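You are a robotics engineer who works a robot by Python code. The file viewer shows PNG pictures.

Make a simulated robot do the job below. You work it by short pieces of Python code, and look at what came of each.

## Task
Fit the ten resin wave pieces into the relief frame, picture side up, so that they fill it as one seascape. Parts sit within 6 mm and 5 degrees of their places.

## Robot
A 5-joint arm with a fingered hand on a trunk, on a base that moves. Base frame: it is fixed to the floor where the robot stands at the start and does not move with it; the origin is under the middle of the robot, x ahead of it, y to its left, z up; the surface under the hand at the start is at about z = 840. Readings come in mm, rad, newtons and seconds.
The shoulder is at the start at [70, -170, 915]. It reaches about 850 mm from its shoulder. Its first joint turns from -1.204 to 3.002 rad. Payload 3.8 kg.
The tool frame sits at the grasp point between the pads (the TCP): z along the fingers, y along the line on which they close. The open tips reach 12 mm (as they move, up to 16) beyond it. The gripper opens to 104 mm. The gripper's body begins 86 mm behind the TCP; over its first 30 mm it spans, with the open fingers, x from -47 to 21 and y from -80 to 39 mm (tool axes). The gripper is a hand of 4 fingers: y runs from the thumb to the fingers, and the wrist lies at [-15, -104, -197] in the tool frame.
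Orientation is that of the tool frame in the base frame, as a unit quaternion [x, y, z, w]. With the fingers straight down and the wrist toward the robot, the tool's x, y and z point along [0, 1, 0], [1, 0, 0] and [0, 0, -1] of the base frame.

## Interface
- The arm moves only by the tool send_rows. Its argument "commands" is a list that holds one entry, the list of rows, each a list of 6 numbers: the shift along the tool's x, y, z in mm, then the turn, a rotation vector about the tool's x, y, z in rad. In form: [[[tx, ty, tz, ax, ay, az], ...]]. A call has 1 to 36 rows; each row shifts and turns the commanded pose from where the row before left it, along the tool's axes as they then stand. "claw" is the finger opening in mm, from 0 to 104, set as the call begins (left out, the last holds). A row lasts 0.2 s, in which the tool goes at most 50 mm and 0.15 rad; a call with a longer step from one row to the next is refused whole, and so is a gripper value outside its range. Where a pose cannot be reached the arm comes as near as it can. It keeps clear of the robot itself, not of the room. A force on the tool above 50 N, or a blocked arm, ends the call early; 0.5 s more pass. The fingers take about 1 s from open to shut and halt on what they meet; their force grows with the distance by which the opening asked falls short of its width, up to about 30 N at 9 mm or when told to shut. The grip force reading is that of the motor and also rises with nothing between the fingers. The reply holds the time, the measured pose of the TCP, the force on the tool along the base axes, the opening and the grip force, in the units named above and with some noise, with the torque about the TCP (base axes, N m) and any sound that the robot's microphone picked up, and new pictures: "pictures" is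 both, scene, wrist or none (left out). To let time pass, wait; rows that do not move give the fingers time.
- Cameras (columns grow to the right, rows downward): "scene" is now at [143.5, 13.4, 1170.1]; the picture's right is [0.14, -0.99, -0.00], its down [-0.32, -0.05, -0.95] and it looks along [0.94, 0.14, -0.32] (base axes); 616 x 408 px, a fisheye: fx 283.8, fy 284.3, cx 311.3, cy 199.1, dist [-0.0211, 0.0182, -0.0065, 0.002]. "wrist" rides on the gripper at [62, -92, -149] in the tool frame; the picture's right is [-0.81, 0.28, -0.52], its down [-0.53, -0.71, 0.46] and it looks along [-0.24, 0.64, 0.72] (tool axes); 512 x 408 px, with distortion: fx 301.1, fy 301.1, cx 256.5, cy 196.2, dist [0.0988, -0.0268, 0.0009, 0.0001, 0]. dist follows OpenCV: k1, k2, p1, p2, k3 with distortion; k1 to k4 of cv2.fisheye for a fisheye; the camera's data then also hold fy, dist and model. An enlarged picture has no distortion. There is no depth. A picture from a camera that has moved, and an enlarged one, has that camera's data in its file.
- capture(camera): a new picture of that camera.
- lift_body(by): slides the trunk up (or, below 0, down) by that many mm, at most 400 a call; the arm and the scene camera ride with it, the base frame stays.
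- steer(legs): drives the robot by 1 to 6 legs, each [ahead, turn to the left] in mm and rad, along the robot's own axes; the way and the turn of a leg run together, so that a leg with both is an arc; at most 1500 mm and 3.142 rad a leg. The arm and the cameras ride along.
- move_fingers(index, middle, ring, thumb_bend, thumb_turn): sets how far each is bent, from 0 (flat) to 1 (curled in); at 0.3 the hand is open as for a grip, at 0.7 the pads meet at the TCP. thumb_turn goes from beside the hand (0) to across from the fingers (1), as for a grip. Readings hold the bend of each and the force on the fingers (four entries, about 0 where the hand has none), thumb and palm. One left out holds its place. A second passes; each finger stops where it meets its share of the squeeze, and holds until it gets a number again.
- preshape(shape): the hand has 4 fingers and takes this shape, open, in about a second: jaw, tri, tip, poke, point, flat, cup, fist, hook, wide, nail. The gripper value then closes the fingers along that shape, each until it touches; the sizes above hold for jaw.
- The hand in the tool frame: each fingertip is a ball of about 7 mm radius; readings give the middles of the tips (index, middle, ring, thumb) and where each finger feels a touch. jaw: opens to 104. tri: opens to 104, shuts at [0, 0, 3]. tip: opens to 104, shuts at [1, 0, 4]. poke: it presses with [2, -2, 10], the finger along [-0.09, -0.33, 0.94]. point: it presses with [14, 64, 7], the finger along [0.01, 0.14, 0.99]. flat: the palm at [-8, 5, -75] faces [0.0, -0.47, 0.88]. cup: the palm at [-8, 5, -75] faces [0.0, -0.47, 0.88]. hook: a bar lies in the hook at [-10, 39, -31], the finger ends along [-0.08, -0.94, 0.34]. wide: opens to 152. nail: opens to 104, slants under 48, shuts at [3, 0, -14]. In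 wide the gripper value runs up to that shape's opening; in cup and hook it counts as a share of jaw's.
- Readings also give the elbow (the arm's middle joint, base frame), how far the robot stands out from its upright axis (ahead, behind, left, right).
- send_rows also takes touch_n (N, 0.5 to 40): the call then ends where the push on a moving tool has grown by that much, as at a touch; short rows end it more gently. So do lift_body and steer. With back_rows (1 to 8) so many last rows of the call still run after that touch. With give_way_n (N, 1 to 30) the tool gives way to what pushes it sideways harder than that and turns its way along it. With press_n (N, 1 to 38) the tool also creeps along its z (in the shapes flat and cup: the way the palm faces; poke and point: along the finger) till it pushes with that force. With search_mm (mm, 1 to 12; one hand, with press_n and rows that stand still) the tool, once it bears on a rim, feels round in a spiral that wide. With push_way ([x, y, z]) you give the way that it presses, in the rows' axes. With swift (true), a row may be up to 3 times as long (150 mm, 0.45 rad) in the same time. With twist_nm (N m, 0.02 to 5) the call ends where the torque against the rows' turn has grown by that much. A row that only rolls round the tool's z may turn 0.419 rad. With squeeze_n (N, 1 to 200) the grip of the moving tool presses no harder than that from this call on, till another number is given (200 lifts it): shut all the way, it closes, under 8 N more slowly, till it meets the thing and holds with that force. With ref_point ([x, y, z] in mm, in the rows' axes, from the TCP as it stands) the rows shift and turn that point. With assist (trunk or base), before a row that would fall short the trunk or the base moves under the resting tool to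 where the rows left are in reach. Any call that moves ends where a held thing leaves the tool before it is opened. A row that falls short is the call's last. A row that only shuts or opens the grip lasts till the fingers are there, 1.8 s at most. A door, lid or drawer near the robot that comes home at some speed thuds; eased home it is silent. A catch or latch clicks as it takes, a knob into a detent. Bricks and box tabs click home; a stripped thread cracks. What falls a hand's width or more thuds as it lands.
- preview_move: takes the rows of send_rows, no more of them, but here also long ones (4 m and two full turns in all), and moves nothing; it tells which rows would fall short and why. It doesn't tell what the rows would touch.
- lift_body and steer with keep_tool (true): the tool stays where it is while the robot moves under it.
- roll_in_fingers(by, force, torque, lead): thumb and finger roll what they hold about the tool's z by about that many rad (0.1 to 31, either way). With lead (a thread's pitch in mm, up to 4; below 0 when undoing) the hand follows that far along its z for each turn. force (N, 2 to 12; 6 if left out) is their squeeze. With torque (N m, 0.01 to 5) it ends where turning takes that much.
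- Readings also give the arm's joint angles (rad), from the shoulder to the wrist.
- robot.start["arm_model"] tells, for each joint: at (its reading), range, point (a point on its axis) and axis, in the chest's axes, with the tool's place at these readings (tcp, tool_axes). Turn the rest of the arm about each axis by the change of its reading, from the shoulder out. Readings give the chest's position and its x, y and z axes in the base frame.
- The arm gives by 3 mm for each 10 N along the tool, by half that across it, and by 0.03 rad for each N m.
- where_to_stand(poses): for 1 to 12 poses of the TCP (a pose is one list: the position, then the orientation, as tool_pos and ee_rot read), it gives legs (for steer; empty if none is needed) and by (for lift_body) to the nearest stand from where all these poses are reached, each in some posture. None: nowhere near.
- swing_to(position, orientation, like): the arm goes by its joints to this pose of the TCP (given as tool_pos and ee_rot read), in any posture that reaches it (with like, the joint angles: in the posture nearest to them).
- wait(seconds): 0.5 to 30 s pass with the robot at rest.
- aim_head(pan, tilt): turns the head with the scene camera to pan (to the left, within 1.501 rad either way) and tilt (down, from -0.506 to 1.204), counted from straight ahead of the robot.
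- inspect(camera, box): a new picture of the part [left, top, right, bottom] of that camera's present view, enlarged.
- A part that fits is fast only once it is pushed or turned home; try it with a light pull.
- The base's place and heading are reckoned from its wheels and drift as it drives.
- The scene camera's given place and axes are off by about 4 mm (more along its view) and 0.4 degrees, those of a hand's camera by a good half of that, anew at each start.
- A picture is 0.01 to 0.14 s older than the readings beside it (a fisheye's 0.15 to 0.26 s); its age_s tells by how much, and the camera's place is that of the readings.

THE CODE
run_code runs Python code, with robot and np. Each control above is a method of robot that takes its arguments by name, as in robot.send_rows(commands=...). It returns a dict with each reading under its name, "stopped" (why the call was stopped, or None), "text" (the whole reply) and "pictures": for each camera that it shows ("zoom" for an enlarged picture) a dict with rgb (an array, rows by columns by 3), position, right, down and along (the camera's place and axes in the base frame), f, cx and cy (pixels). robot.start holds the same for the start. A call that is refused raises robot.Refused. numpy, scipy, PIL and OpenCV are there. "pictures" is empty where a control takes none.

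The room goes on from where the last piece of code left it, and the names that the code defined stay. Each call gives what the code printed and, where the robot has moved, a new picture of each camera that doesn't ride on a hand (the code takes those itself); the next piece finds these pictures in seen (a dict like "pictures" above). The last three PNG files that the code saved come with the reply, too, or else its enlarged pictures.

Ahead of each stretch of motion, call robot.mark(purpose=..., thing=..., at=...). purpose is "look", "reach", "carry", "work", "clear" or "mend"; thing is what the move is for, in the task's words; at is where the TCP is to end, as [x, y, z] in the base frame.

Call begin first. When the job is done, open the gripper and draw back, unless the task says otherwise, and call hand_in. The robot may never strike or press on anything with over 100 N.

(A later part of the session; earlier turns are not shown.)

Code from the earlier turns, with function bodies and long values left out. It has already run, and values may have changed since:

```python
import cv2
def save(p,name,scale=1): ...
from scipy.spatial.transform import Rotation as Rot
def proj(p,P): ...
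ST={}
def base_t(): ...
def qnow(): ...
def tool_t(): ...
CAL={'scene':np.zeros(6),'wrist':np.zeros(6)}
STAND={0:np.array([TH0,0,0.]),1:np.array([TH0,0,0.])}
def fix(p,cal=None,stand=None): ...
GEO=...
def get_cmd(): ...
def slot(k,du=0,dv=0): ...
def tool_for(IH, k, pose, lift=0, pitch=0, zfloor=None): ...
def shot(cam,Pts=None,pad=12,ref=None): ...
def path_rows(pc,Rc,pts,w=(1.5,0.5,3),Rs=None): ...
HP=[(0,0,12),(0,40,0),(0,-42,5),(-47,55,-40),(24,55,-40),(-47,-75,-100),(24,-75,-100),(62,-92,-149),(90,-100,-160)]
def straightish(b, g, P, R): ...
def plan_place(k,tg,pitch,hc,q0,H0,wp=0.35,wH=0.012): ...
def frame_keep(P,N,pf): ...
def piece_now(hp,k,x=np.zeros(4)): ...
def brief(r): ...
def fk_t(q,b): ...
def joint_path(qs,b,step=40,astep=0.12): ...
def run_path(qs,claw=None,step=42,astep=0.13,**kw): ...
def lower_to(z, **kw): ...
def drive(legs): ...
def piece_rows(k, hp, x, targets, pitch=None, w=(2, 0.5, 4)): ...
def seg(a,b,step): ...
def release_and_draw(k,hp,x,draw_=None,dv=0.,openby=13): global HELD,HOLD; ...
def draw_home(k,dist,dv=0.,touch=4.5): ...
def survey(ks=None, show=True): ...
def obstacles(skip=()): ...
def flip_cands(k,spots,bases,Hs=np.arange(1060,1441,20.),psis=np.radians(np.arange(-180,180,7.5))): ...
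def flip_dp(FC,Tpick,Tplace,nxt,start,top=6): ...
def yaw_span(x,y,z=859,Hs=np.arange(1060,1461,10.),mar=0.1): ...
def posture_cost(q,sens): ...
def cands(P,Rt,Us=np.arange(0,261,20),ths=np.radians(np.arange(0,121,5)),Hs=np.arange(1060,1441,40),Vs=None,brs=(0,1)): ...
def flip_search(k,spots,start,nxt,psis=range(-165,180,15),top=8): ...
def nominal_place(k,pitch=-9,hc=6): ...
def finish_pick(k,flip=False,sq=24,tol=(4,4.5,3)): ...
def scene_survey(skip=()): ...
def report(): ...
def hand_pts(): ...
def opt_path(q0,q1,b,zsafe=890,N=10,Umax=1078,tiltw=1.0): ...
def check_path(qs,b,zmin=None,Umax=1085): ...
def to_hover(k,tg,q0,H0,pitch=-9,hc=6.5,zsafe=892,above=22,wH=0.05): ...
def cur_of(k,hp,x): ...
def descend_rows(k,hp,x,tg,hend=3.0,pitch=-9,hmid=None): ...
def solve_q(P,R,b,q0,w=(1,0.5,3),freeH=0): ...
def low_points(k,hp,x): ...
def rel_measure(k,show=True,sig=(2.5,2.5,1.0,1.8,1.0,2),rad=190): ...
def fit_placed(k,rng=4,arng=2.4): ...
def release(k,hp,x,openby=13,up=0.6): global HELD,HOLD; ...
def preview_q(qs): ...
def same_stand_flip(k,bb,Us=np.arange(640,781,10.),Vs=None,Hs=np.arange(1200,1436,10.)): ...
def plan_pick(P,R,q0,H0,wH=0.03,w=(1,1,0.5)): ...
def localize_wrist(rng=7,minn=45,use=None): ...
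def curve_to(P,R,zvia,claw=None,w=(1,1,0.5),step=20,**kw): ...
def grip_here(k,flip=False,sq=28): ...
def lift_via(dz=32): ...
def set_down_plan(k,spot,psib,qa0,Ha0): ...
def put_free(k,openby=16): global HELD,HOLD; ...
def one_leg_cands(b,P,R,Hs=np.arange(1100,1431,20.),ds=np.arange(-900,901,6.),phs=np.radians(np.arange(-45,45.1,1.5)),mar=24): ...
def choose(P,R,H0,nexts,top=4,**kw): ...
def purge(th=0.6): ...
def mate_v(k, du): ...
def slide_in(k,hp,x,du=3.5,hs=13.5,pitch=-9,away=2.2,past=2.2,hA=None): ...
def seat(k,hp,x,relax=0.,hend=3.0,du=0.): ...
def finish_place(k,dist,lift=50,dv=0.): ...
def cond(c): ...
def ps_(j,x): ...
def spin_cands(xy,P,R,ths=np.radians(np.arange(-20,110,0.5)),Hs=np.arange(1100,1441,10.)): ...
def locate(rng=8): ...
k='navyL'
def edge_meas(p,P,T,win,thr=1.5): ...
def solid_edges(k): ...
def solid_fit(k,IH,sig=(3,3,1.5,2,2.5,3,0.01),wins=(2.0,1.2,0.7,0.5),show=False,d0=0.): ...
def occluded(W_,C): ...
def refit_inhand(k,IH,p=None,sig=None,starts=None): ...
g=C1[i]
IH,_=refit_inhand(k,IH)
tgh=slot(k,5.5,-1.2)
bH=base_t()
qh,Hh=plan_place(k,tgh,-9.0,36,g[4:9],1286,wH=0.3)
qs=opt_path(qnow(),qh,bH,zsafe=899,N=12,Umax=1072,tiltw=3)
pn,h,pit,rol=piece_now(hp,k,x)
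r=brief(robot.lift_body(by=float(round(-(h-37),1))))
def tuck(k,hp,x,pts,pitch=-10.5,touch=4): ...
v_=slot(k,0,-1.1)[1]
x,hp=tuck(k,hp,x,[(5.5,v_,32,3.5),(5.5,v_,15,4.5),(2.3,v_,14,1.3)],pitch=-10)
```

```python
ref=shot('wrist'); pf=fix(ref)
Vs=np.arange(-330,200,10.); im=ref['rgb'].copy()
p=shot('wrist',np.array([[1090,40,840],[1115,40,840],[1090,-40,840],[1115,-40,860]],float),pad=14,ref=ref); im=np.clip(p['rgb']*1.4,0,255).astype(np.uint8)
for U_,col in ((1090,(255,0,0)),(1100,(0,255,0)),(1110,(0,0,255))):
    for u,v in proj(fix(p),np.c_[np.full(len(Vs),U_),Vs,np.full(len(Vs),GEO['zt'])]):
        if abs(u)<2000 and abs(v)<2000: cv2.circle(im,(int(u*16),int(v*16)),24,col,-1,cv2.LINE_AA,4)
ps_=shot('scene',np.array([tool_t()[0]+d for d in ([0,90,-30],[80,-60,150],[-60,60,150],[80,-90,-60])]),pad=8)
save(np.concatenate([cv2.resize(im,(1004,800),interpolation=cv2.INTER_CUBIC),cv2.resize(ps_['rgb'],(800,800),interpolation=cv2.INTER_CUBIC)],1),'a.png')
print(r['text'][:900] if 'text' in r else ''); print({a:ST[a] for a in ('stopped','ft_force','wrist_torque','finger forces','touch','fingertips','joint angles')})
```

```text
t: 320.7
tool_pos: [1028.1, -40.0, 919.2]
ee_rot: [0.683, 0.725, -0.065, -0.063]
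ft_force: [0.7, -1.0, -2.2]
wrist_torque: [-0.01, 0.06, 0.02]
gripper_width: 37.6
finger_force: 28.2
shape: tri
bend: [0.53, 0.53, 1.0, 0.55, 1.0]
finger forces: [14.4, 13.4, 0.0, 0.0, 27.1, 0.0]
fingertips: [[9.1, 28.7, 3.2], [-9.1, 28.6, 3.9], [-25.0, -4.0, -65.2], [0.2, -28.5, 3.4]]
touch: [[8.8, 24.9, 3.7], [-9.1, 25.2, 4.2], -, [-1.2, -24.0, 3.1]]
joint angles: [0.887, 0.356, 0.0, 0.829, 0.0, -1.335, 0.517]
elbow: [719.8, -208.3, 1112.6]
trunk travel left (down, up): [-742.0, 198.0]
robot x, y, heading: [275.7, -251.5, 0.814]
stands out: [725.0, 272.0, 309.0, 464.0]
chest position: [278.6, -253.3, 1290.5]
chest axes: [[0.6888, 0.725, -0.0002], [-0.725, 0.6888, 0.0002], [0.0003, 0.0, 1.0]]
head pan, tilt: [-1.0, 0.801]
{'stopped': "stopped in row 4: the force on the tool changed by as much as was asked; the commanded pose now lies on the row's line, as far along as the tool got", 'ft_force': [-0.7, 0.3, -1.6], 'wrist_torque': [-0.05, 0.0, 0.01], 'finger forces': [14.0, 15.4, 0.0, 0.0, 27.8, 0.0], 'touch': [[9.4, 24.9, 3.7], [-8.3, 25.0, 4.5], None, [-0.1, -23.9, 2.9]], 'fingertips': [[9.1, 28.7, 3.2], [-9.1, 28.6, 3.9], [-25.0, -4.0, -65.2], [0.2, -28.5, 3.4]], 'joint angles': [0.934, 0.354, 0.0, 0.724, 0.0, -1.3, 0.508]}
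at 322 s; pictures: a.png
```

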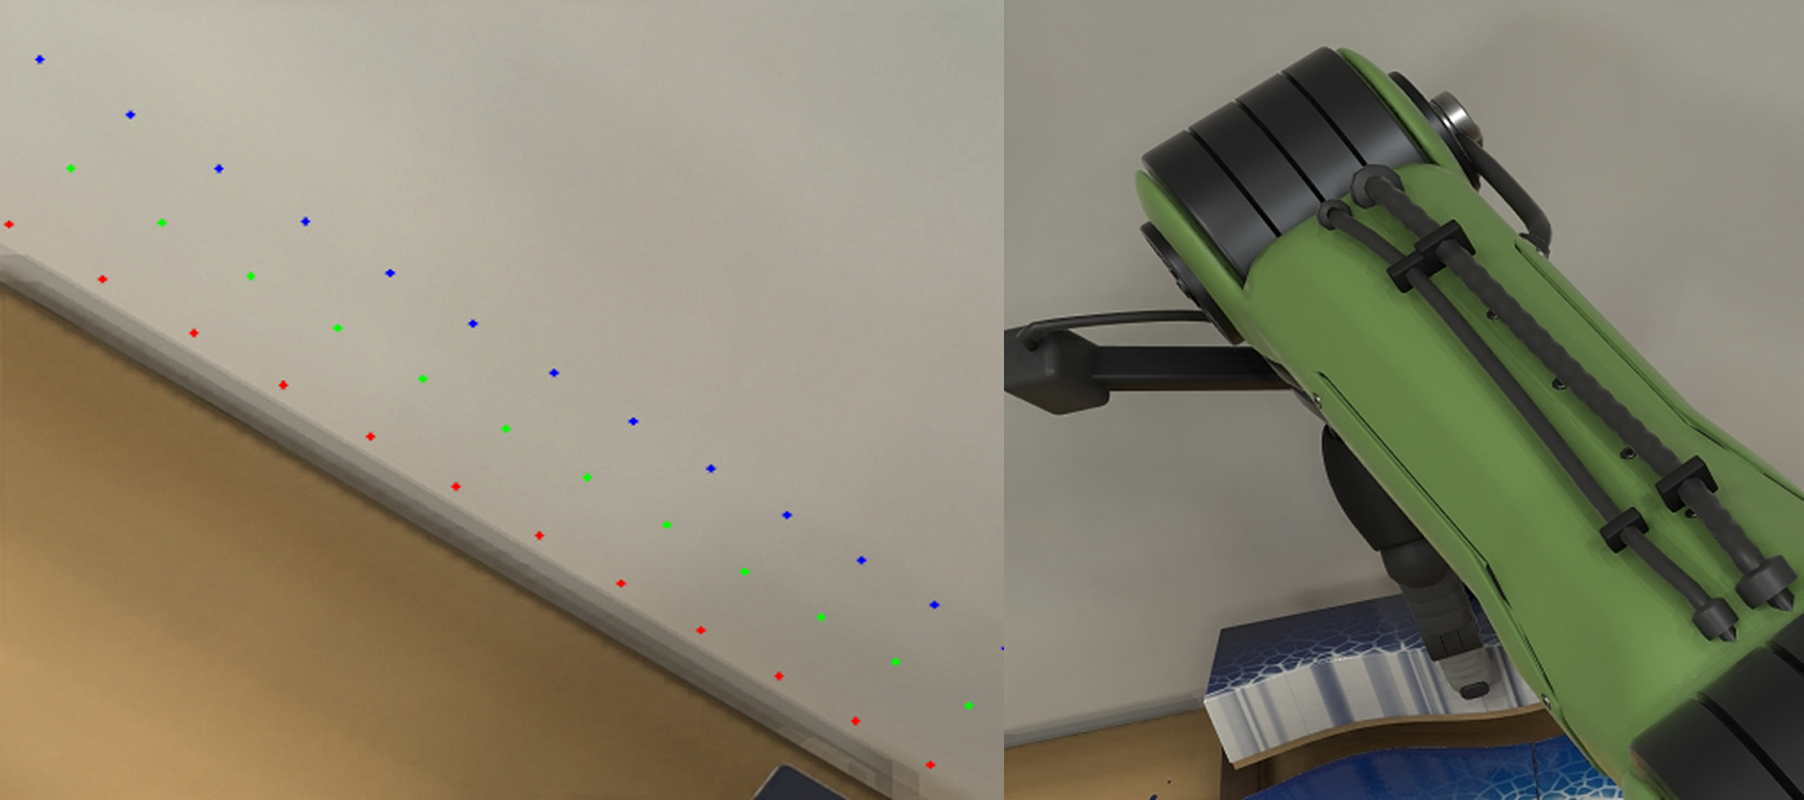

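```python
def ispic(v): return isinstance(v,dict) and 'rgb' in v
for n_,v in list(globals().items()):
    if ispic(v): print(n_,v.get('cam'),v.get('stand'),v['rgb'].shape,round(float(v['f'])),np.round(v['position']))
    elif isinstance(v,(list,tuple)) and len(v) and ispic(v[0]): print('list',n_,len(v),[(a.get('cam'),a.get('stand'),round(float(a['f']))) for a in v][:8])
    elif isinstance(v,dict) and len(v) and ispic(next(iter(v.values()))): print('dict',n_,[(kk,a.get('cam'),a.get('stand'),round(float(a['f']))) for kk,a in v.items()][:10])
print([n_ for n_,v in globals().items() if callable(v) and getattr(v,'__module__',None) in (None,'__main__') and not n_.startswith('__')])
import glob,os; fs=sorted(glob.glob('**/*scene*',recursive=True)); print(os.getcwd(),len(fs),fs[:5],fs[-5:])
save(np.zeros((8,8,3),np.uint8),'a.png')
```

```text
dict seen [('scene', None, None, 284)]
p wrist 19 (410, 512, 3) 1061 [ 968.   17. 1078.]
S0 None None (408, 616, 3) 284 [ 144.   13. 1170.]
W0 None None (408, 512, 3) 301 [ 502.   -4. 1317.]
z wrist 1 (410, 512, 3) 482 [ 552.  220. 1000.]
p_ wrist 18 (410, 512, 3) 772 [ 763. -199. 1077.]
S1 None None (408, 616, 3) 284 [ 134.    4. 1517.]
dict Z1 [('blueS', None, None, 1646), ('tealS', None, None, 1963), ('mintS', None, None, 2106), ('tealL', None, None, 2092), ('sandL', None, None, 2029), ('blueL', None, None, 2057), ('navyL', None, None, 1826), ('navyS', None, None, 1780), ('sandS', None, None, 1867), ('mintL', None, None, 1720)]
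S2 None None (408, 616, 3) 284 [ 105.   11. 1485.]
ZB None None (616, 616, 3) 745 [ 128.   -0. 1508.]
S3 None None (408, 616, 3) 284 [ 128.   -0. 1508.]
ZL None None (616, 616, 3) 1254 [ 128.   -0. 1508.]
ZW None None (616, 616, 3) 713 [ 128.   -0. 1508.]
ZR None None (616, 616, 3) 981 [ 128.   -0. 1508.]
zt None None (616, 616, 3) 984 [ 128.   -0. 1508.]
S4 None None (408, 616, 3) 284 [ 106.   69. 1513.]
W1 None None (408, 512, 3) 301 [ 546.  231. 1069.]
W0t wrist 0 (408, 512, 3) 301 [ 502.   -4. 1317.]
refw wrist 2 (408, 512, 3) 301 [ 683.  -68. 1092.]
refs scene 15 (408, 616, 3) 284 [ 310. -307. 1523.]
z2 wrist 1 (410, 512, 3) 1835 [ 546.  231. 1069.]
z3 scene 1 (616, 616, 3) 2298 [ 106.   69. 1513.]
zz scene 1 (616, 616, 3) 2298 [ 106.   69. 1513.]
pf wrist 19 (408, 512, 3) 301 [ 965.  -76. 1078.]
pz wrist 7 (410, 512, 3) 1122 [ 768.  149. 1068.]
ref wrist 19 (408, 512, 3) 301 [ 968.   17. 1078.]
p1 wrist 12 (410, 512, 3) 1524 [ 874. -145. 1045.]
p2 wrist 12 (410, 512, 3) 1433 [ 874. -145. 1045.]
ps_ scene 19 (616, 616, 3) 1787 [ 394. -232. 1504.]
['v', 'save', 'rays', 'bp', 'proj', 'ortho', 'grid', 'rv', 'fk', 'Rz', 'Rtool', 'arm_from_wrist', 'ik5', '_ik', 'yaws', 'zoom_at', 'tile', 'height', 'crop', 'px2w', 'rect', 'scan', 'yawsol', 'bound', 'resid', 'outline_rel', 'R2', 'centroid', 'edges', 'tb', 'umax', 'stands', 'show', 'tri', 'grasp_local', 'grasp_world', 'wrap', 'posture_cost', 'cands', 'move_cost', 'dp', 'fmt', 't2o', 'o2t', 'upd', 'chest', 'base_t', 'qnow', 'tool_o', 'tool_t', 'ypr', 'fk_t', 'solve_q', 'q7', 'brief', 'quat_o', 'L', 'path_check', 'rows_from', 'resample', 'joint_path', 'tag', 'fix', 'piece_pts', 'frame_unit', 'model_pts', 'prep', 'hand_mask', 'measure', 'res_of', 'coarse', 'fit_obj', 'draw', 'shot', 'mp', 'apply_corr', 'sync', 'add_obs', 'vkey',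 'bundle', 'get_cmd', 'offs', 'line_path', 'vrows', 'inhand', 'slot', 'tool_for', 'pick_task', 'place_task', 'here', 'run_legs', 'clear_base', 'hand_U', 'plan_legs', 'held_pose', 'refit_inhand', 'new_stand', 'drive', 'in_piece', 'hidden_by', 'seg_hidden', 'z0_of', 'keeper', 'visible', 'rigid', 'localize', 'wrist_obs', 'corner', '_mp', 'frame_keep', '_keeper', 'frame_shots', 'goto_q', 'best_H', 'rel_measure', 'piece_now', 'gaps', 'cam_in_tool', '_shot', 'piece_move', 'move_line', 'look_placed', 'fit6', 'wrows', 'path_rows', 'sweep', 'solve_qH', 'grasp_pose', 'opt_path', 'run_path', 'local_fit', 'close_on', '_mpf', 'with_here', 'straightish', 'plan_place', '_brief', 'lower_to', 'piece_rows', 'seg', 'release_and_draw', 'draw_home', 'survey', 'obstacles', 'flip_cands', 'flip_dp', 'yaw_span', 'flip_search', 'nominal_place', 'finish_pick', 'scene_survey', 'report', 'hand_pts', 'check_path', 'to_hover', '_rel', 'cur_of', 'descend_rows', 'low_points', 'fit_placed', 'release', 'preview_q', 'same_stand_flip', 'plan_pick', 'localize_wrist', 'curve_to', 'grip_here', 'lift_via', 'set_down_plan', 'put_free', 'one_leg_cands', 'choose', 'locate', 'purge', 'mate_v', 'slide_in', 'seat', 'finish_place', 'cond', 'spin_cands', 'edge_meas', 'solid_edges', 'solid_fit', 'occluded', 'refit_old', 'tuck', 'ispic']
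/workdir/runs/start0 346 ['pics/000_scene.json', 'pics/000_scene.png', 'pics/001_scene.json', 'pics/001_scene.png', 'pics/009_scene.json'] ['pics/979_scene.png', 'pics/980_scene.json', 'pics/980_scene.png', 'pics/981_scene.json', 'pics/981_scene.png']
at 322 s; pictures: a.png
```

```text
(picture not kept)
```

```python
import json
from PIL import Image
fs=sorted(glob.glob('pics/*_wrist.json'),key=lambda f:int(os.path.basename(f).split('_')[0]))
print(json.load(open(fs[-1])))
def loadp(f,cam,stand):
    d=json.load(open(f)); d={a:(np.array(v) if isinstance(v,list) else v) for a,v in d.items()}; d['rgb']=np.array(Image.open(f.replace('.json','.png')).convert('RGB')); d['cam']=cam; d['stand']=stand; return d
for f in fs[-22:]:
    d=json.load(open(f)); print(f,d.get('position'))
```

```text
{'position': [968.0, 17.0, 1077.8], 'right': [0.4218, -0.7879, 0.4486], 'down': [-0.7615, -0.5765, -0.2965], 'along': [0.4922, -0.2165, -0.8431], 'f': 301.1, 'cx': 256.5, 'cy': 196.2, 'fy': 301.1, 'dist': [0.0988, -0.0268, 0.0009, 0.0001, 0], 'model': 'radial', 'age_s': 0.048}
pics/1212_wrist.json [751.3, -193.1, 1048.9]
pics/1220_wrist.json [762.6, -199.6, 1015.3]
pics/1223_wrist.json [762.5, -199.7, 1015.3]
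pics/1227_wrist.json [762.6, -198.6, 1076.9]
pics/1231_wrist.json [762.6, -198.6, 1076.9]
pics/1235_wrist.json [762.6, -198.6, 1076.9]
pics/1239_wrist.json [762.6, -198.6, 1076.9]
pics/1249_wrist.json [995.6, -246.2, 1076.8]
pics/1250_wrist.json [995.6, -246.2, 1076.8]
pics/1251_wrist.json [995.6, -246.2, 1076.8]
pics/1255_wrist.json [995.6, -246.2, 1076.8]
pics/1265_wrist.json [959.3, 16.7, 1275.6]
pics/1267_wrist.json [959.3, 16.7, 1275.6]
pics/1271_wrist.json [959.3, 16.7, 1275.6]
pics/1282_wrist.json [959.3, 16.7, 1275.6]
pics/1285_wrist.json [960.1, 16.3, 1082.8]
pics/1287_wrist.json [960.1, 16.3, 1082.8]
pics/1291_wrist.json [960.1, 16.3, 1082.8]
pics/1309_wrist.json [968.0, 17.0, 1077.8]
pics/1311_wrist.json [968.0, 17.0, 1077.8]
pics/1315_wrist.json [968.0, 17.0, 1077.8]
pics/1328_wrist.json [968.0, 17.0, 1077.8]
at 322 s; pictures: none, as the robot has not moved
```

```python
def avgp(ns,stand):
    ps=[loadp(f'pics/{n}_wrist.json','wrist',stand) for n in ns]; d=dict(ps[0]); d['rgb']=np.mean([a['rgb'].astype(np.float32) for a in ps],0); return fix(d)
A=avgp([1265,1267,1271,1282],19); B=avgp([1285,1287,1291],19)
def wallimg(p,U_,Vs,Zs):
    V_,Z_=np.meshgrid(Vs,Zs); P=np.c_[np.full(V_.size,U_),V_.ravel(),Z_.ravel()]; uv=proj(p,P).reshape(*V_.shape,2).astype(np.float32)
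    im=cv2.remap(p['rgb'].mean(2).astype(np.float32),uv[...,0],uv[...,1],cv2.INTER_LINEAR,borderValue=0); ok=(uv[...,0]>2)&(uv[...,0]<509)&(uv[...,1]>2)&(uv[...,1]<405); return im,ok
Vs=np.arange(100,-420,-1.); Zs=np.arange(1200,830,-1.)
def hp_(im,ok):
    w=cv2.GaussianBlur(ok.astype(np.float32),(0,0),22); m=cv2.GaussianBlur(im*ok,(0,0),22)/np.maximum(w,1e-3); return np.where(ok,cv2.GaussianBlur(im,(0,0),2)/np.maximum(m,1)-1,0)
ims=[np.clip(128+hp_(*wallimg(p,1103,Vs,Zs))*3000,0,255).astype(np.uint8) for p in (A,B)]
save(cv2.resize(cv2.cvtColor(np.concatenate(ims,1),cv2.COLOR_GRAY2RGB),None,fx=1.8,fy=1.8),'a.png')
```

```text
at 322 s; pictures: a.png
```

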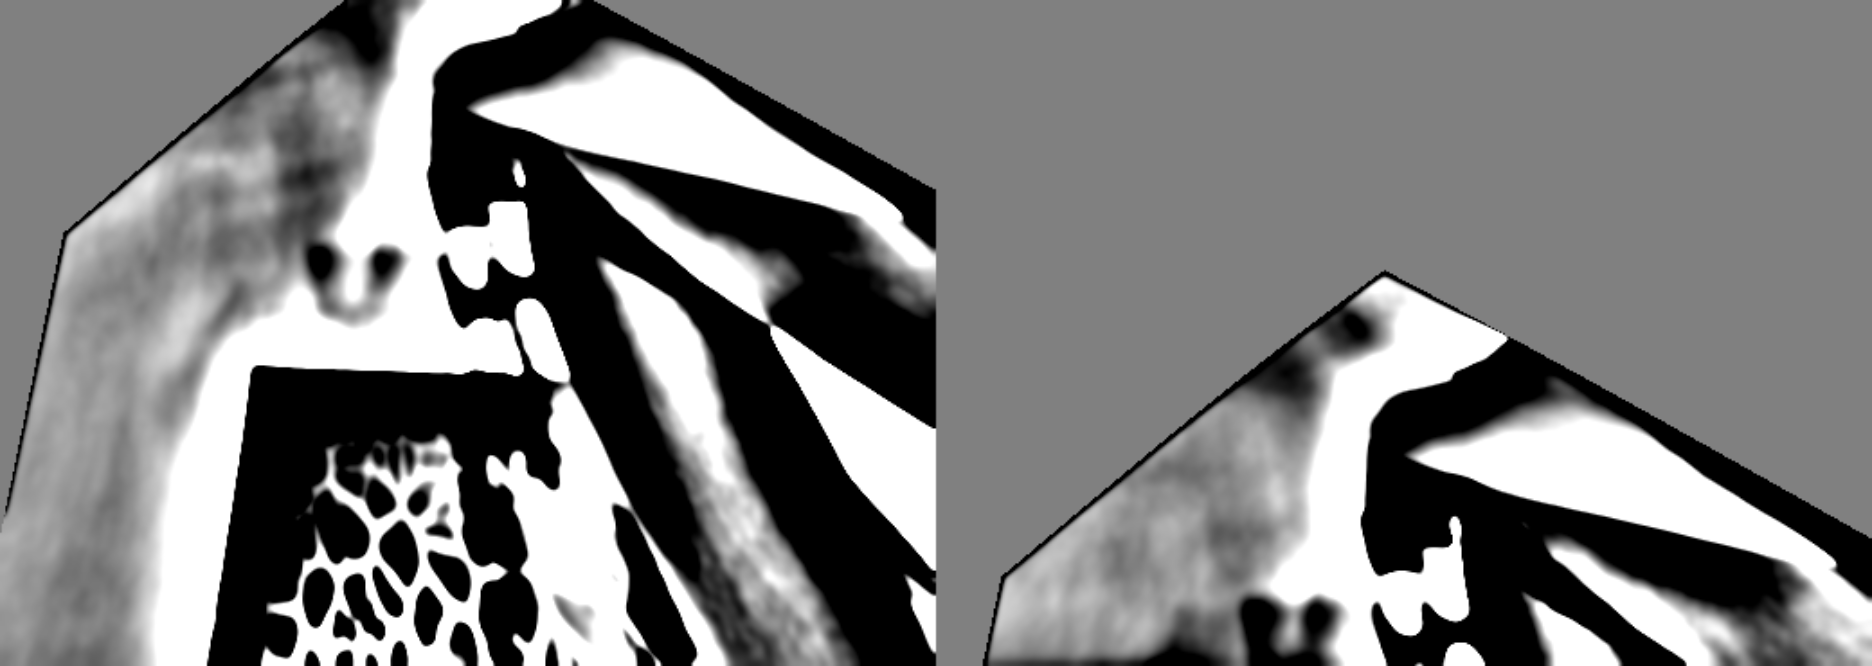

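```python
fs=sorted(glob.glob('pics/*_scene.json'),key=lambda f:int(os.path.basename(f).split('_')[0])); last=None; rows_=[]
for f in fs:
    d=json.load(open(f)); key=tuple(np.round(np.array(d['position'])/8))
    if key!=last: rows_.append((int(os.path.basename(f).split('_')[0]),np.round(d['position']).tolist(),np.round(d['along'],2).tolist()))
    last=key
for a in rows_[-48:]: print(a)
print({s:(round(np.degrees(v[0]),2),np.round(v[1:],1).tolist()) for s,v in (STAND.items() if isinstance(STAND,dict) else enumerate(STAND))}, CAL)
```

```text
(280, [287.0, -585.0, 1546.0], [0.66, 0.22, -0.72])
(308, [285.0, -585.0, 1444.0], [0.66, 0.22, -0.72])
(347, [286.0, -585.0, 1514.0], [0.66, 0.22, -0.72])
(350, [311.0, -490.0, 1514.0], [0.66, 0.22, -0.72])
(372, [310.0, -491.0, 1461.0], [0.66, 0.22, -0.72])
(376, [311.0, -491.0, 1539.0], [0.66, 0.22, -0.72])
(405, [310.0, -491.0, 1492.0], [0.66, 0.22, -0.72])
(487, [310.0, -491.0, 1547.0], [0.66, 0.22, -0.72])
(497, [338.0, -249.0, 1547.0], [0.62, 0.32, -0.72])
(531, [338.0, -246.0, 1464.0], [0.62, 0.32, -0.72])
(546, [338.0, -246.0, 1623.0], [0.62, 0.32, -0.72])
(551, [338.0, -246.0, 1683.0], [0.62, 0.32, -0.72])
(552, [346.0, -315.0, 1683.0], [0.68, 0.17, -0.72])
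(580, [346.0, -316.0, 1637.0], [0.68, 0.17, -0.72])
(641, [346.0, -315.0, 1686.0], [0.68, 0.17, -0.72])
(642, [306.0, 37.0, 1686.0], [0.68, 0.16, -0.72])
(665, [306.0, 37.0, 1637.0], [0.68, 0.16, -0.72])
(670, [306.0, 37.0, 1697.0], [0.68, 0.16, -0.72])
(671, [317.0, -74.0, 1697.0], [0.5, -0.49, -0.72])
(697, [317.0, -74.0, 1549.0], [0.5, -0.49, -0.72])
(715, [317.0, -74.0, 1545.0], [0.5, -0.49, -0.72])
(737, [317.0, -74.0, 1594.0], [0.5, -0.49, -0.72])
(738, [344.0, 34.0, 1594.0], [0.7, 0.01, -0.72])
(765, [345.0, 35.0, 1517.0], [0.7, 0.01, -0.72])
(775, [345.0, 35.0, 1575.0], [0.7, 0.01, -0.72])
(781, [344.0, 35.0, 1467.0], [0.7, 0.01, -0.72])
(790, [345.0, 35.0, 1682.0], [0.7, 0.01, -0.72])
(804, [345.0, 35.0, 1695.0], [0.7, 0.01, -0.72])
(805, [313.0, 55.0, 1695.0], [0.64, 0.28, -0.72])
(861, [312.0, 54.0, 1594.0], [0.64, 0.28, -0.72])
(927, [312.0, 54.0, 1642.0], [0.64, 0.28, -0.72])
(934, [304.0, 202.0, 1642.0], [0.68, 0.16, -0.72])
(959, [304.0, 203.0, 1398.0], [0.68, 0.16, -0.72])
(967, [305.0, 204.0, 1468.0], [0.68, 0.16, -0.72])
(973, [374.0, -279.0, 1468.0], [0.69, -0.05, -0.72])
(1045, [374.0, -280.0, 1524.0], [0.69, -0.05, -0.72])
(1048, [311.0, -306.0, 1523.0], [0.63, 0.3, -0.72])
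(1083, [310.0, -307.0, 1585.0], [0.63, 0.3, -0.72])
(1084, [375.0, -350.0, 1585.0], [0.64, -0.28, -0.72])
(1099, [374.0, -358.0, 1585.0], [0.62, -0.31, -0.72])
(1138, [374.0, -356.0, 1458.0], [0.62, -0.31, -0.72])
(1154, [374.0, -357.0, 1458.0], [0.62, -0.31, -0.72])
(1193, [374.0, -356.0, 1512.0], [0.62, -0.31, -0.72])
(1194, [215.0, -451.0, 1512.0], [0.67, 0.18, -0.72])
(1214, [214.0, -452.0, 1634.0], [0.67, 0.18, -0.72])
(1230, [215.0, -452.0, 1696.0], [0.67, 0.18, -0.72])
(1243, [394.0, -233.0, 1696.0], [0.68, -0.13, -0.72])
(1303, [394.0, -232.0, 1504.0], [0.68, -0.13, -0.72])
{0: (np.float64(6.01), [0.0, 0.0]), 1: (np.float64(5.49), [1.5, 0.1]), 2: (np.float64(5.6), [1.4, -8.2]), 3: (np.float64(5.75), [-0.9, -7.5]), 4: (np.float64(5.68), [0.3, -10.5]), 5: (np.float64(5.72), [-0.2, -9.6]), 6: (np.float64(5.7), [0.1, -9.9]), 7: (np.float64(5.59), [2.3, -5.9]), 8: (np.float64(5.62), [1.5, -6.2]), 9: (np.float64(5.87), [1.8, -3.7]), 10: (np.float64(6.35), [-0.3, -1.6]), 11: (np.float64(5.99), [1.3, -1.6]), 12: (np.float64(5.91), [1.7, -1.4]), 13: (np.float64(5.86), [0.9, 1.7]), 14: (np.float64(5.9), [-1.3, -4.9]), 15: (np.float64(5.23), [0.2, 2.7]), 16: (np.float64(6.06), [-2.7, -4.1]), 17: (np.float64(6.06), [-3.0, -4.2]), 18: (np.float64(5.44), [0.0, -5.7]), 19: (np.float64(6.06), [-0.5, -8.9])} {'scene': array([ 1.48266571,  2.4028294 ,  4.28415705, -0.14942374,  0.16045311,  0.035509  ]), 'wrist': array([-0.55099138,  0.66181239, -1.3390891 , -0.04805166,  0.00181353, -0.08161554])}
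at 322 s; pictures: none, as the robot has not moved
```

```python
SP=[fix(loadp(f'pics/{n}_scene.json','scene',s)) for n,s in ((934,13),(959,13),(738,11),(781,11),(805,12),(973,14),(1048,15),(1194,18))]
# rough place of the switch from picture 959
def rect_(p,U_,Vs,Zs):
    V_,Z_=np.meshgrid(Vs,Zs); P=np.c_[np.full(V_.size,U_),V_.ravel(),Z_.ravel()]; uv=proj(p,P).reshape(*V_.shape,2).astype(np.float32)
    return cv2.remap(p['rgb'].astype(np.float32),uv[...,0],uv[...,1],cv2.INTER_CUBIC)
Vs=np.arange(700,250,-1.); Zs=np.arange(1300,950,-1.)
ims=[np.clip(rect_(p,1100,Vs,Zs),0,255).astype(np.uint8) for p in SP]
save(np.concatenate([np.concatenate(ims[:4],1),np.concatenate(ims[4:],1)],0),'a.png')
```

```text
at 322 s; pictures: a.png
```

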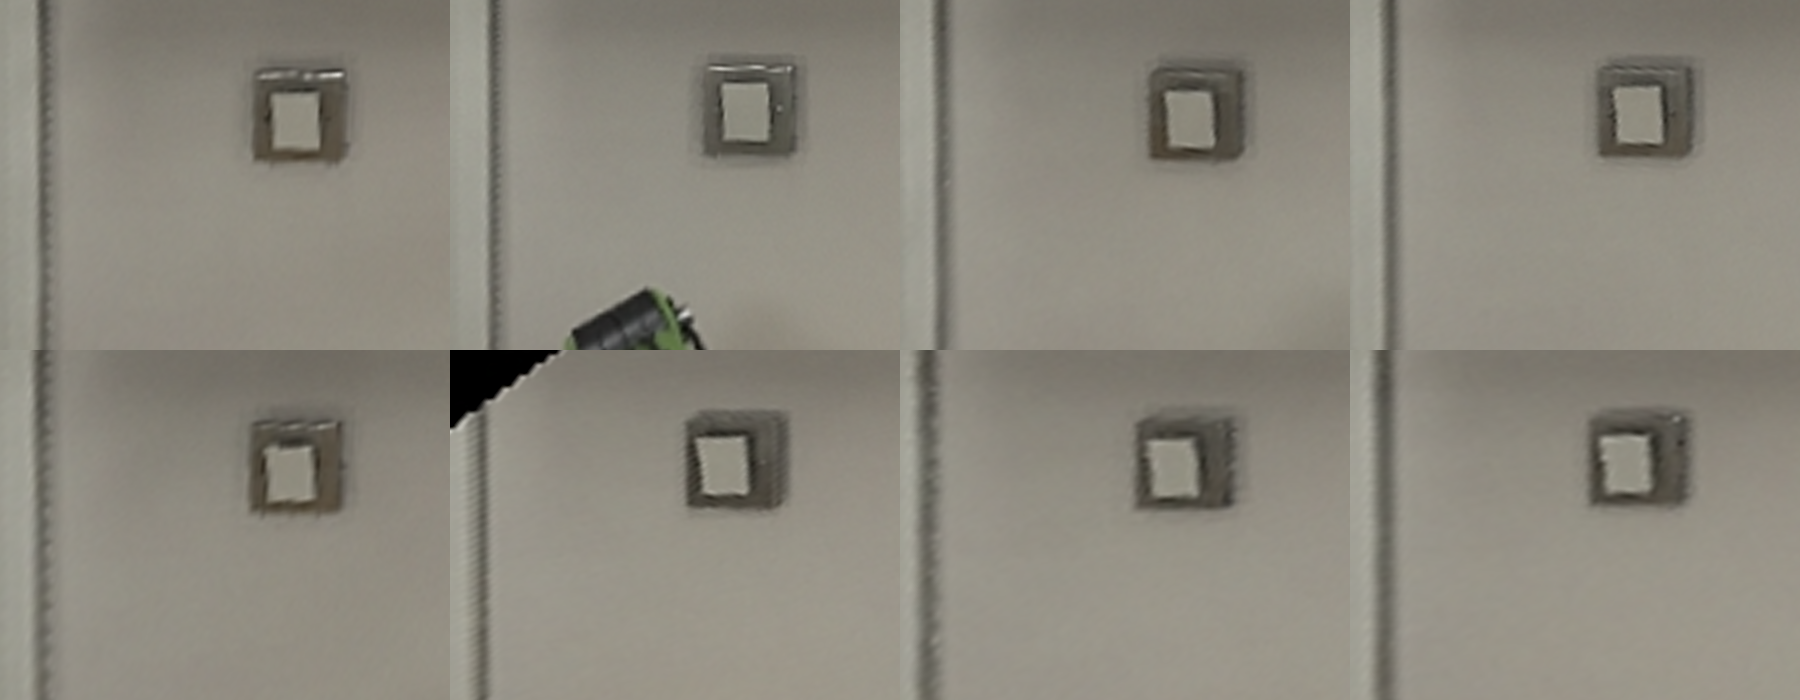

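```python
def edge_pos(p,U_):
    im=rect_(p,U_,np.arange(470,320,-0.5),np.arange(1260,1110,-0.5)).mean(2); im=cv2.GaussianBlur(im,(0,0),1.5)
    col=im[110:190].mean(0); row=im[:,100:180].mean(1); gx=np.gradient(col); gy=np.gradient(row)
    ix=200+gx[200:270].argmax(); iy=25+gy[25:70].argmin(); return 470-ix*0.5,1260-iy*0.5
E=np.array([edge_pos(p,1092) for p in SP]); sv=np.array([(e[0]-p['position'][1])/(1092-p['position'][0]) for e,p in zip(E,SP)]); sz=np.array([(e[1]-p['position'][2])/(1092-p['position'][0]) for e,p in zip(E,SP)])
print(np.c_[E,sv,sz].round(2)); print('wall from side edge',1092-np.polyfit(sv,E[:,0],1)[0],'from top edge',1092-np.polyfit(sz,E[:,1],1)[0])
b=base_t(); tgf=slot(k,2.4,-1.0)
for H_ in (1290.5,1275,1260,1245,1230):
    for hc in (9,):
        Pt,Rt_=tool_for(IH,k,tgf,hc,-8); q,p,R_,_,e=solve_q(Pt,Rt_,np.r_[b[:3],H_],qnow(),w=(2,0.5,4)); q2,p,R2b,_,e2=solve_q(Pt,Rt_,np.r_[b[:3],H_],qnow(),w=(2,1.5,1.5)); print(H_,hc,q.round(2),e.round(2),'| stiffer pitch',e2.round(2),Pt.round(1))
save(np.zeros((8,8,3),np.uint8),'a.png')
```

```text
[[ 351.5  1226.      0.24   -0.54]
 [ 352.5  1232.      0.24   -0.21]
 [ 352.   1226.5     0.47   -0.49]
 [ 352.5  1229.      0.47   -0.31]
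 [ 354.   1225.5     0.43   -0.6 ]
 [ 354.   1242.5     0.89   -0.3 ]
 [ 360.   1235.5     0.86   -0.35]
 [ 355.   1245.5     0.89   -0.29]]
wall from side edge 1085.2341297047824 from top edge 1054.3691621783848
1290.5 9 [ 0.85  0.35  0.79 -1.25  0.52] [0.67 3.18 0.08] | stiffer pitch [1.06 0.67 0.95] [1016.6 -140.9  891.2]
1275 9 [ 0.85  0.35  0.85 -1.3   0.52] [0.56 2.75 0.07] | stiffer pitch [0.91 0.57 0.82] [1016.6 -140.9  891.2]
1260 9 [ 0.85  0.36  0.9  -1.35  0.52] [0.49 2.39 0.06] | stiffer pitch [0.79 0.48 0.71] [1016.6 -140.9  891.2]
1245 9 [ 0.85  0.36  0.94 -1.39  0.52] [0.43 2.09 0.05] | stiffer pitch [0.69 0.41 0.61] [1016.6 -140.9  891.2]
1230 9 [ 0.86  0.37  0.98 -1.43  0.51] [0.39 1.85 0.05] | stiffer pitch [0.61 0.35 0.54] [1016.6 -140.9  891.2]
at 322 s; pictures: a.png
```

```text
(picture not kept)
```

```python
WALL=1084.
def predict(k,rows):
    pc,Rc=get_cmd(); out=[]; pt,Rt=tool_t(); d=pt-pc
    for r_ in rows:
        pc=pc+Rc@np.array(r_[:3]); Rc=Rc@Rot.from_rotvec(r_[3:]).as_matrix(); h_=(Rc@IH[0],pc+d+Rc@IH[1]); pn=piece_now(h_,k,x)
        out.append(np.r_[pn[0][:2]-slot(k)[:2],pn[0][2],pn[1:],WALL-(pc+d+np.array(HP)@Rc.T)[:,0].max()])
    return np.array(out)
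def tuck_rows(k,hp,x,pts,pitch,w=(2,1.0,2)):
    a=cur_of(k,hp,x); tgs=[]
    for (du,V_,h_,st_) in pts:
        b_=np.r_[slot(k,du)[0],V_,0,h_]; tgs+=seg(a,b_,st_); a=b_
    return piece_rows(k,hp,x,tgs,pitch=pitch,w=w)
print('now margin',WALL-(tool_t()[0]+np.array(HP)@tool_t()[1].T)[:,0].max())
v_=slot(k,0,-1.1)[1]
rows=tuck_rows(k,hp,x,[(3.8,v_,27,2.4),(3.6,v_,18,3.0),(2.3,v_,13.5,1.6)],pitch=-8.5)
print(predict(k,rows).round(1))
```

```text
now margin -0.4922032022413987
left-over turn [0.93 1.2  0.45]
[[  4.2  -0.9  -0.2  29.3 -11.6   0.6   2. ]
 [  3.7  -1.1   0.4  27.   -9.7   0.9   4.5]
 [  3.7  -1.1   0.4  24.8  -9.7   0.9   4.5]
 [  3.6  -1.1   0.4  22.5  -9.7   0.9   4.5]
 [  3.6  -1.1   0.5  20.3  -9.8   0.9   4.6]
 [  3.5  -1.1   0.5  18.   -9.8   0.9   4.6]
 [  3.1  -1.1   0.5  16.5  -9.8   0.9   5. ]
 [  2.7  -1.1   0.5  15.   -9.8   1.    5.4]
 [  2.2  -1.1   0.5  13.5  -9.8   1.    5.9]]
at 322 s; pictures: scene
```

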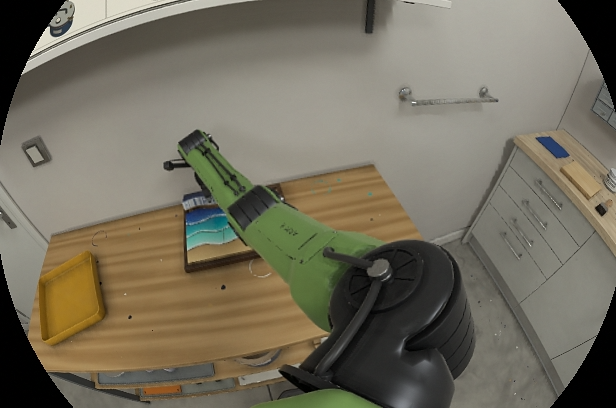

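```python
rows=tuck_rows(k,hp,x,[(3.8,v_,27,2.4),(3.6,v_,18,3.0),(2.3,v_,13.5,1.6)],pitch=-7.8)
print(predict(k,rows).round(1)); pv=robot.preview_move(commands=[rows]); assert 'would fall short' not in pv
r=brief(robot.send_rows(commands=[rows],touch_n=3.5)); x,hp=rel_measure(k,rad=230); low_points(k,hp,x)
print('wall margin',WALL-(tool_t()[0]+np.array(HP)@tool_t()[1].T)[:,0].max())
```

```text
left-over turn [1.04 1.4  0.52]
[[  4.2  -0.9  -0.2  29.3 -11.3   0.7   2.2]
 [  3.7  -1.1   0.5  27.   -9.2   1.    5. ]
 [  3.7  -1.1   0.5  24.8  -9.2   1.    5.1]
 [  3.6  -1.1   0.5  22.5  -9.2   1.    5.1]
 [  3.6  -1.1   0.5  20.3  -9.3   1.    5.1]
 [  3.6  -1.1   0.5  18.   -9.3   1.1   5.1]
 [  3.1  -1.1   0.5  16.5  -9.3   1.1   5.5]
 [  2.7  -1.1   0.6  15.   -9.3   1.1   6. ]
 [  2.3  -1.1   0.6  13.5  -9.4   1.1   6.4]]
t324.2 stop=None tcp[1019.6 -142.2  896.2] ypr[-1.6 -7.9  0.8] base[ 252.1 -272.4] th40.4 H1290.5 q[ 0.83  0.35  0.84 -1.25  0.53] w37.2 F[0.7, -0.3, -2.6] ff27.9
solid fit [ 0.7   0.41 -0.99 -1.45 -1.44 -0.79 -0.  ] sd [0.17 0.12 0.23 0.28 0.37 0.17 0.01] {0: (23, -0.0), 1: (31, 0.07), 3: (20, 0.05), 4: (7, -0.0), 5: (9, -0.06), 6: (10, -0.02)}
solid fit [ 0.05  0.06 -0.1  -0.17 -0.22 -0.09 -0.  ] sd [0.15 0.11 0.2  0.25 0.33 0.15 0.01] {0: (23, 0.0), 1: (33, 0.07), 3: (20, 0.04), 4: (7, -0.02), 5: (10, -0.05), 6: (10, -0.03)}
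surroundings offset [ 0.6  -0.48 -0.09  0.03] sd [0.06 0.08 0.03 0.16] [('frame', 15, 0.25), ('frame', 15, 0.75), ('tealL', 12, 0.19), ('blueS', 50, 0.14), ('blueS', 35, 0.11), ('blueL', 35, 0.06), ('blueL', 6, 0.1)]
piece [1017.53 -136.     -0.18] height 11.4 pitch -7.7 roll -0.8 {'far': 0.6, 'left': 2.1, 'blueS': (3.3, 4.0), 'blueL': (2.9, 4.1)}
   far-left h 7.3 gap right 298.5 left 2.3 far 0.8
   far-right h 9.6 gap right 136.3 left 164.5 far 1.2
   near-right h 14.6 gap right 136.5 left 164.3 far 38.6
   near-left h 13.7 gap right 298.7 left 2.1 far 47.9
   lowest h 7.3 gap right 298.5 left 2.3 far 0.8
wall margin 3.9316465503368363
at 324 s; pictures: scene, a.png
```

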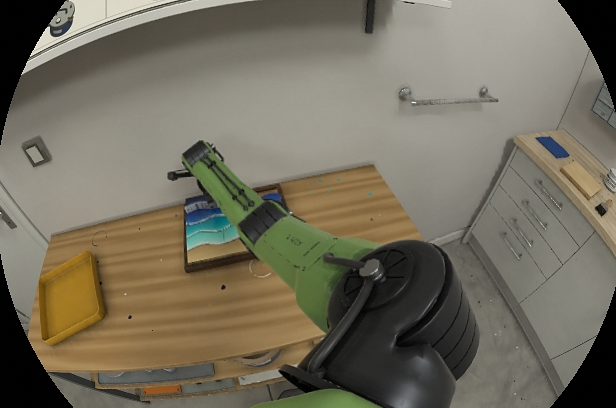

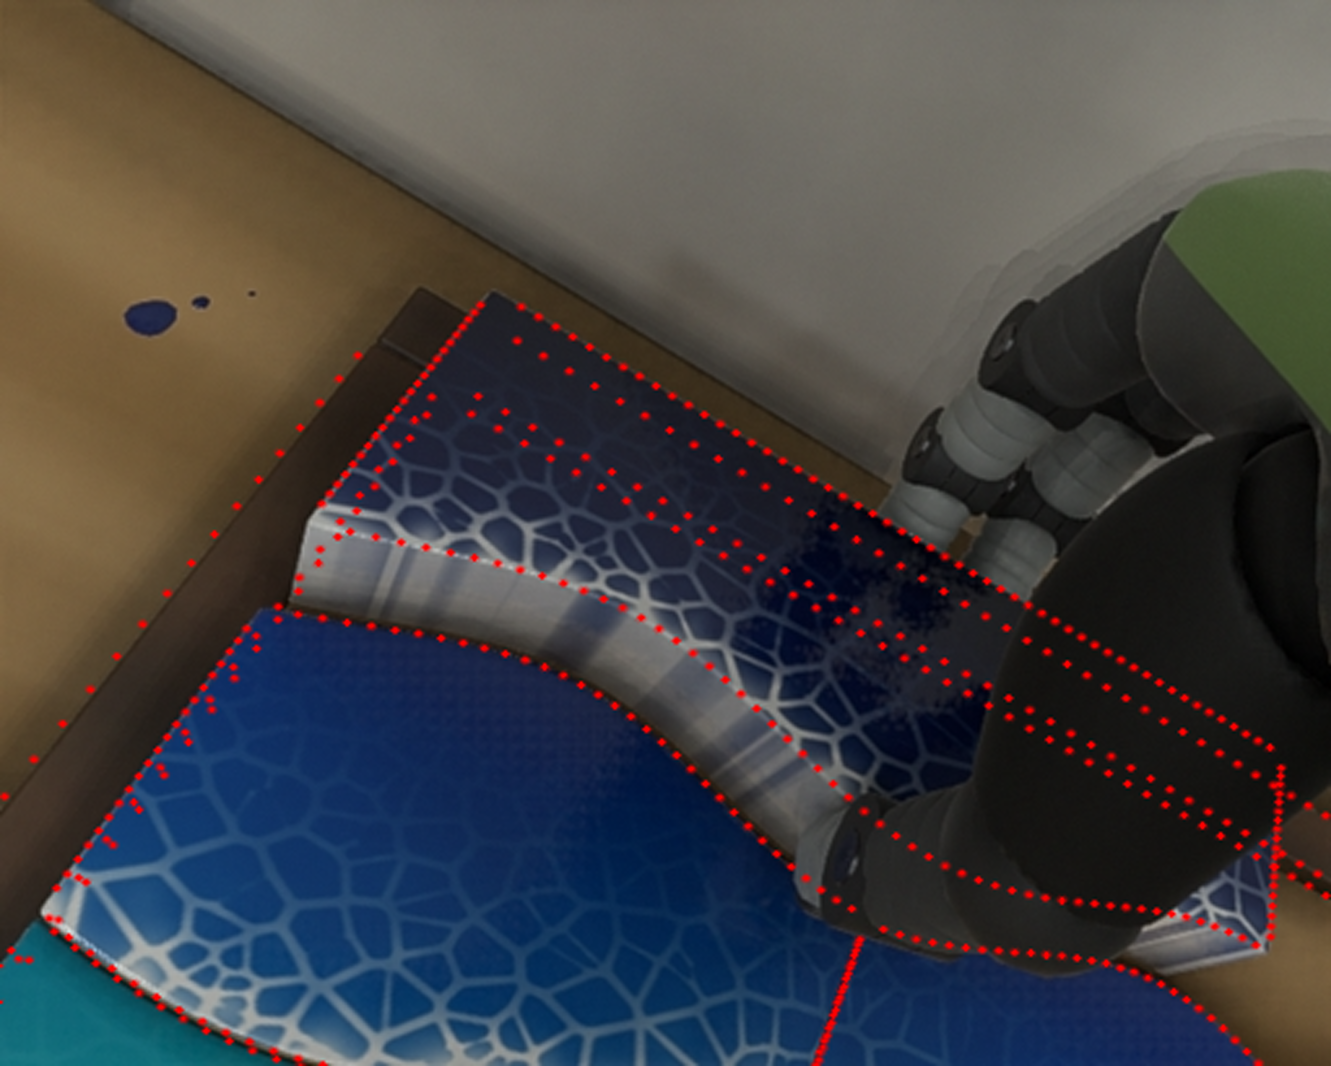

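```python
pc,Rc=get_cmd(); pts=[(-1.3,0.2,0),(-2.6,0.5,-0.5)]+[(-2.6,0.5,-0.5-1.4*i) for i in range(1,7)]
rows=path_rows(pc,Rc,pts,w=(2,0.7,3)); print(predict(k,rows).round(1))
r=brief(robot.send_rows(commands=[rows],touch_n=3.2)); x,hp=rel_measure(k,rad=230); low_points(k,hp,x)
print('wall margin',WALL-(tool_t()[0]+np.array(HP)@tool_t()[1].T)[:,0].max())
```

```text
[[ 4.1 -1.4 -0.4 11.4 -7.7 -0.6  5.1]
 [ 2.8 -1.1 -0.4 10.9 -7.7 -0.6  6.4]
 [ 2.8 -1.1 -0.4  9.5 -7.8 -0.6  6.4]
 [ 2.8 -1.1 -0.4  8.1 -7.8 -0.6  6.4]
 [ 2.8 -1.1 -0.4  6.7 -7.8 -0.6  6.4]
 [ 2.7 -1.1 -0.4  5.3 -7.9 -0.6  6.3]
 [ 2.7 -1.1 -0.4  3.9 -7.9 -0.6  6.3]
 [ 2.7 -1.1 -0.4  2.5 -7.9 -0.6  6.3]]
t326.7 stop=stopped in row 8: the force on the tool changed by as much as was asked; the commanded pose now lies on the row's line, as far along as the tool got tcp[1018.3 -141.3  889.9] ypr[-1.8 -8.   0.9] base[ 252.  -272.5] th40.4 H1290.5 q[ 0.82  0.35  0.84 -1.24  0.53] w37.3 F[-0.2, 0.2, -1.4] ff27.4
solid fit [-0.23 -0.16  0.27  1.13  0.13  1.08 -0.  ] sd [0.2  0.12 0.29 0.33 0.44 0.2  0.01] {0: (23, 0.01), 1: (33, 0.13), 3: (20, 0.03), 4: (7, 0.0), 5: (5, -0.12), 6: (5, -0.04)}
solid fit [-0.02 -0.04  0.08  0.13  0.16  0.08 -0.  ] sd [0.2  0.11 0.29 0.32 0.43 0.19 0.01] {0: (23, 0.01), 1: (33, 0.11), 3: (20, 0.03), 4: (7, 0.01), 5: (5, -0.1), 6: (5, -0.04)}
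surroundings offset [-1.07  0.03 -0.03  0.9 ] sd [0.06 0.09 0.04 0.18] [('frame', 16, 0.61), ('frame', 10, 0.23), ('tealL', 17, 0.19), ('tealL', 4, 0.54), ('blueS', 46, 0.19), ('blueS', 8, 0.04), ('blueL', 35, 0.07), ('blueL', 9, 0.08)]
piece [1014.66 -134.84    0.88] height 5.8 pitch -8.2 roll 0.7 {'far': 2.4, 'left': 0.7, 'blueS': (-0.3, 0.7), 'blueL': (1.0, 2.6)}
   far-left h 3.7 gap right 300.0 left 0.8 far 5.0
   far-right h 1.6 gap right 137.9 left 162.9 far 2.9
   near-right h 7.0 gap right 137.4 left 163.4 far 40.1
   near-left h 10.5 gap right 299.3 left 1.4 far 52.0
   lowest h 1.6 gap right 137.9 left 162.9 far 2.9
wall margin 7.902225493707192
at 327 s; pictures: scene, a.png
```

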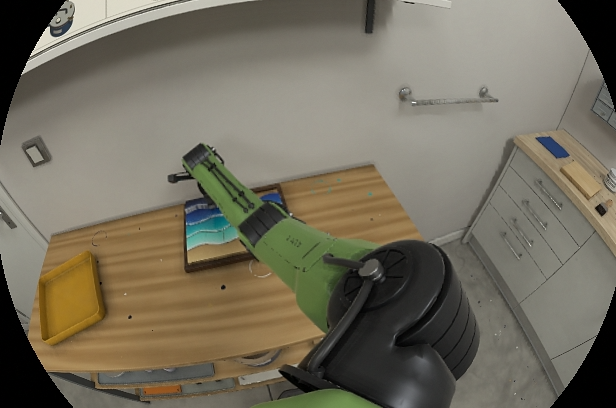

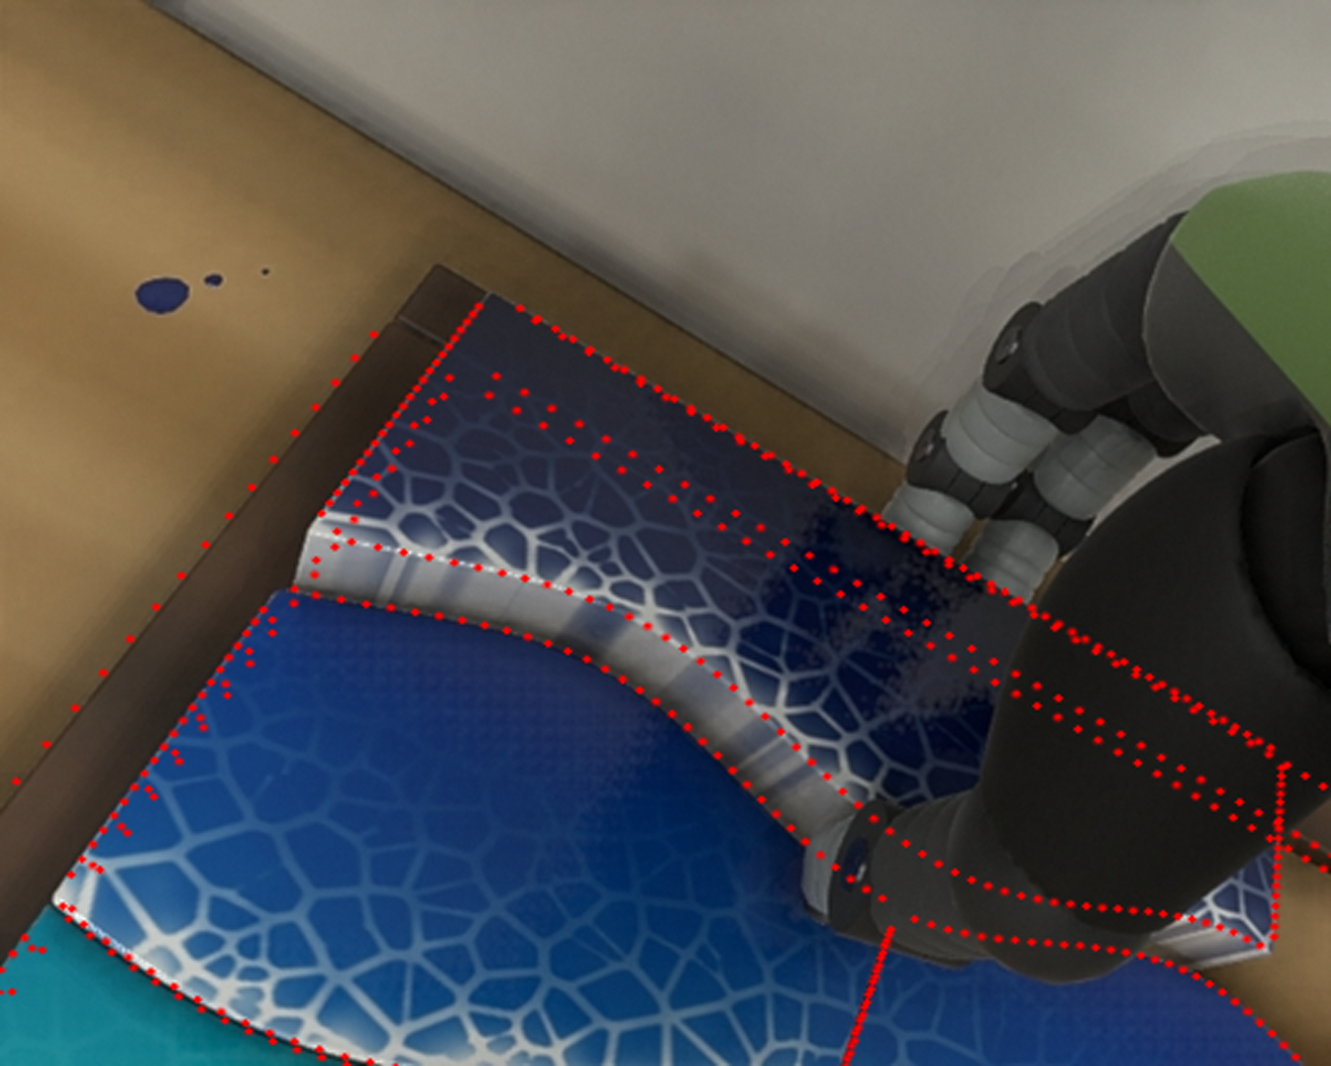

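```python
release(k,hp,x,openby=11)
print(ST['finger forces'],ST['fingertips'])
```

```text
t328.1 stop=None tcp[1017.  -140.6  888.9] ypr[-1.6 -7.8  0.9] base[ 251.7 -272.6] th40.4 H1290.5 q[ 0.82  0.35  0.85 -1.24  0.54] w48.9 F[-1.3, 1.1, 0.3] ff0.1
navyL [ 4.8 -1.7] 1.47 (78, 0.21) {'far': -0.7, 'left': 1.6, 'blueS': (0.8, 3.4), 'blueL': (3.3, 6.0)} 
  6dof [-1.3  -0.08  0.62  0.03 -1.98 -0.79] sd [0.2  0.13 0.33 0.38 0.56 0.12]
tips [[1045.1, -133.3, 882.2], [1045.9, -151.1, 881.7], [981.6, -140.8, 890.6]] top 885.0
[0.0, 0.0, 0.0, 0.0, 0.2, 0.0] [[8.9, 30.8, 3.5], [-8.9, 32.2, 3.5], [-24.5, -6.9, -55.8], [-0.4, -33.0, 3.7]]
at 328 s; pictures: scene, a.png
```

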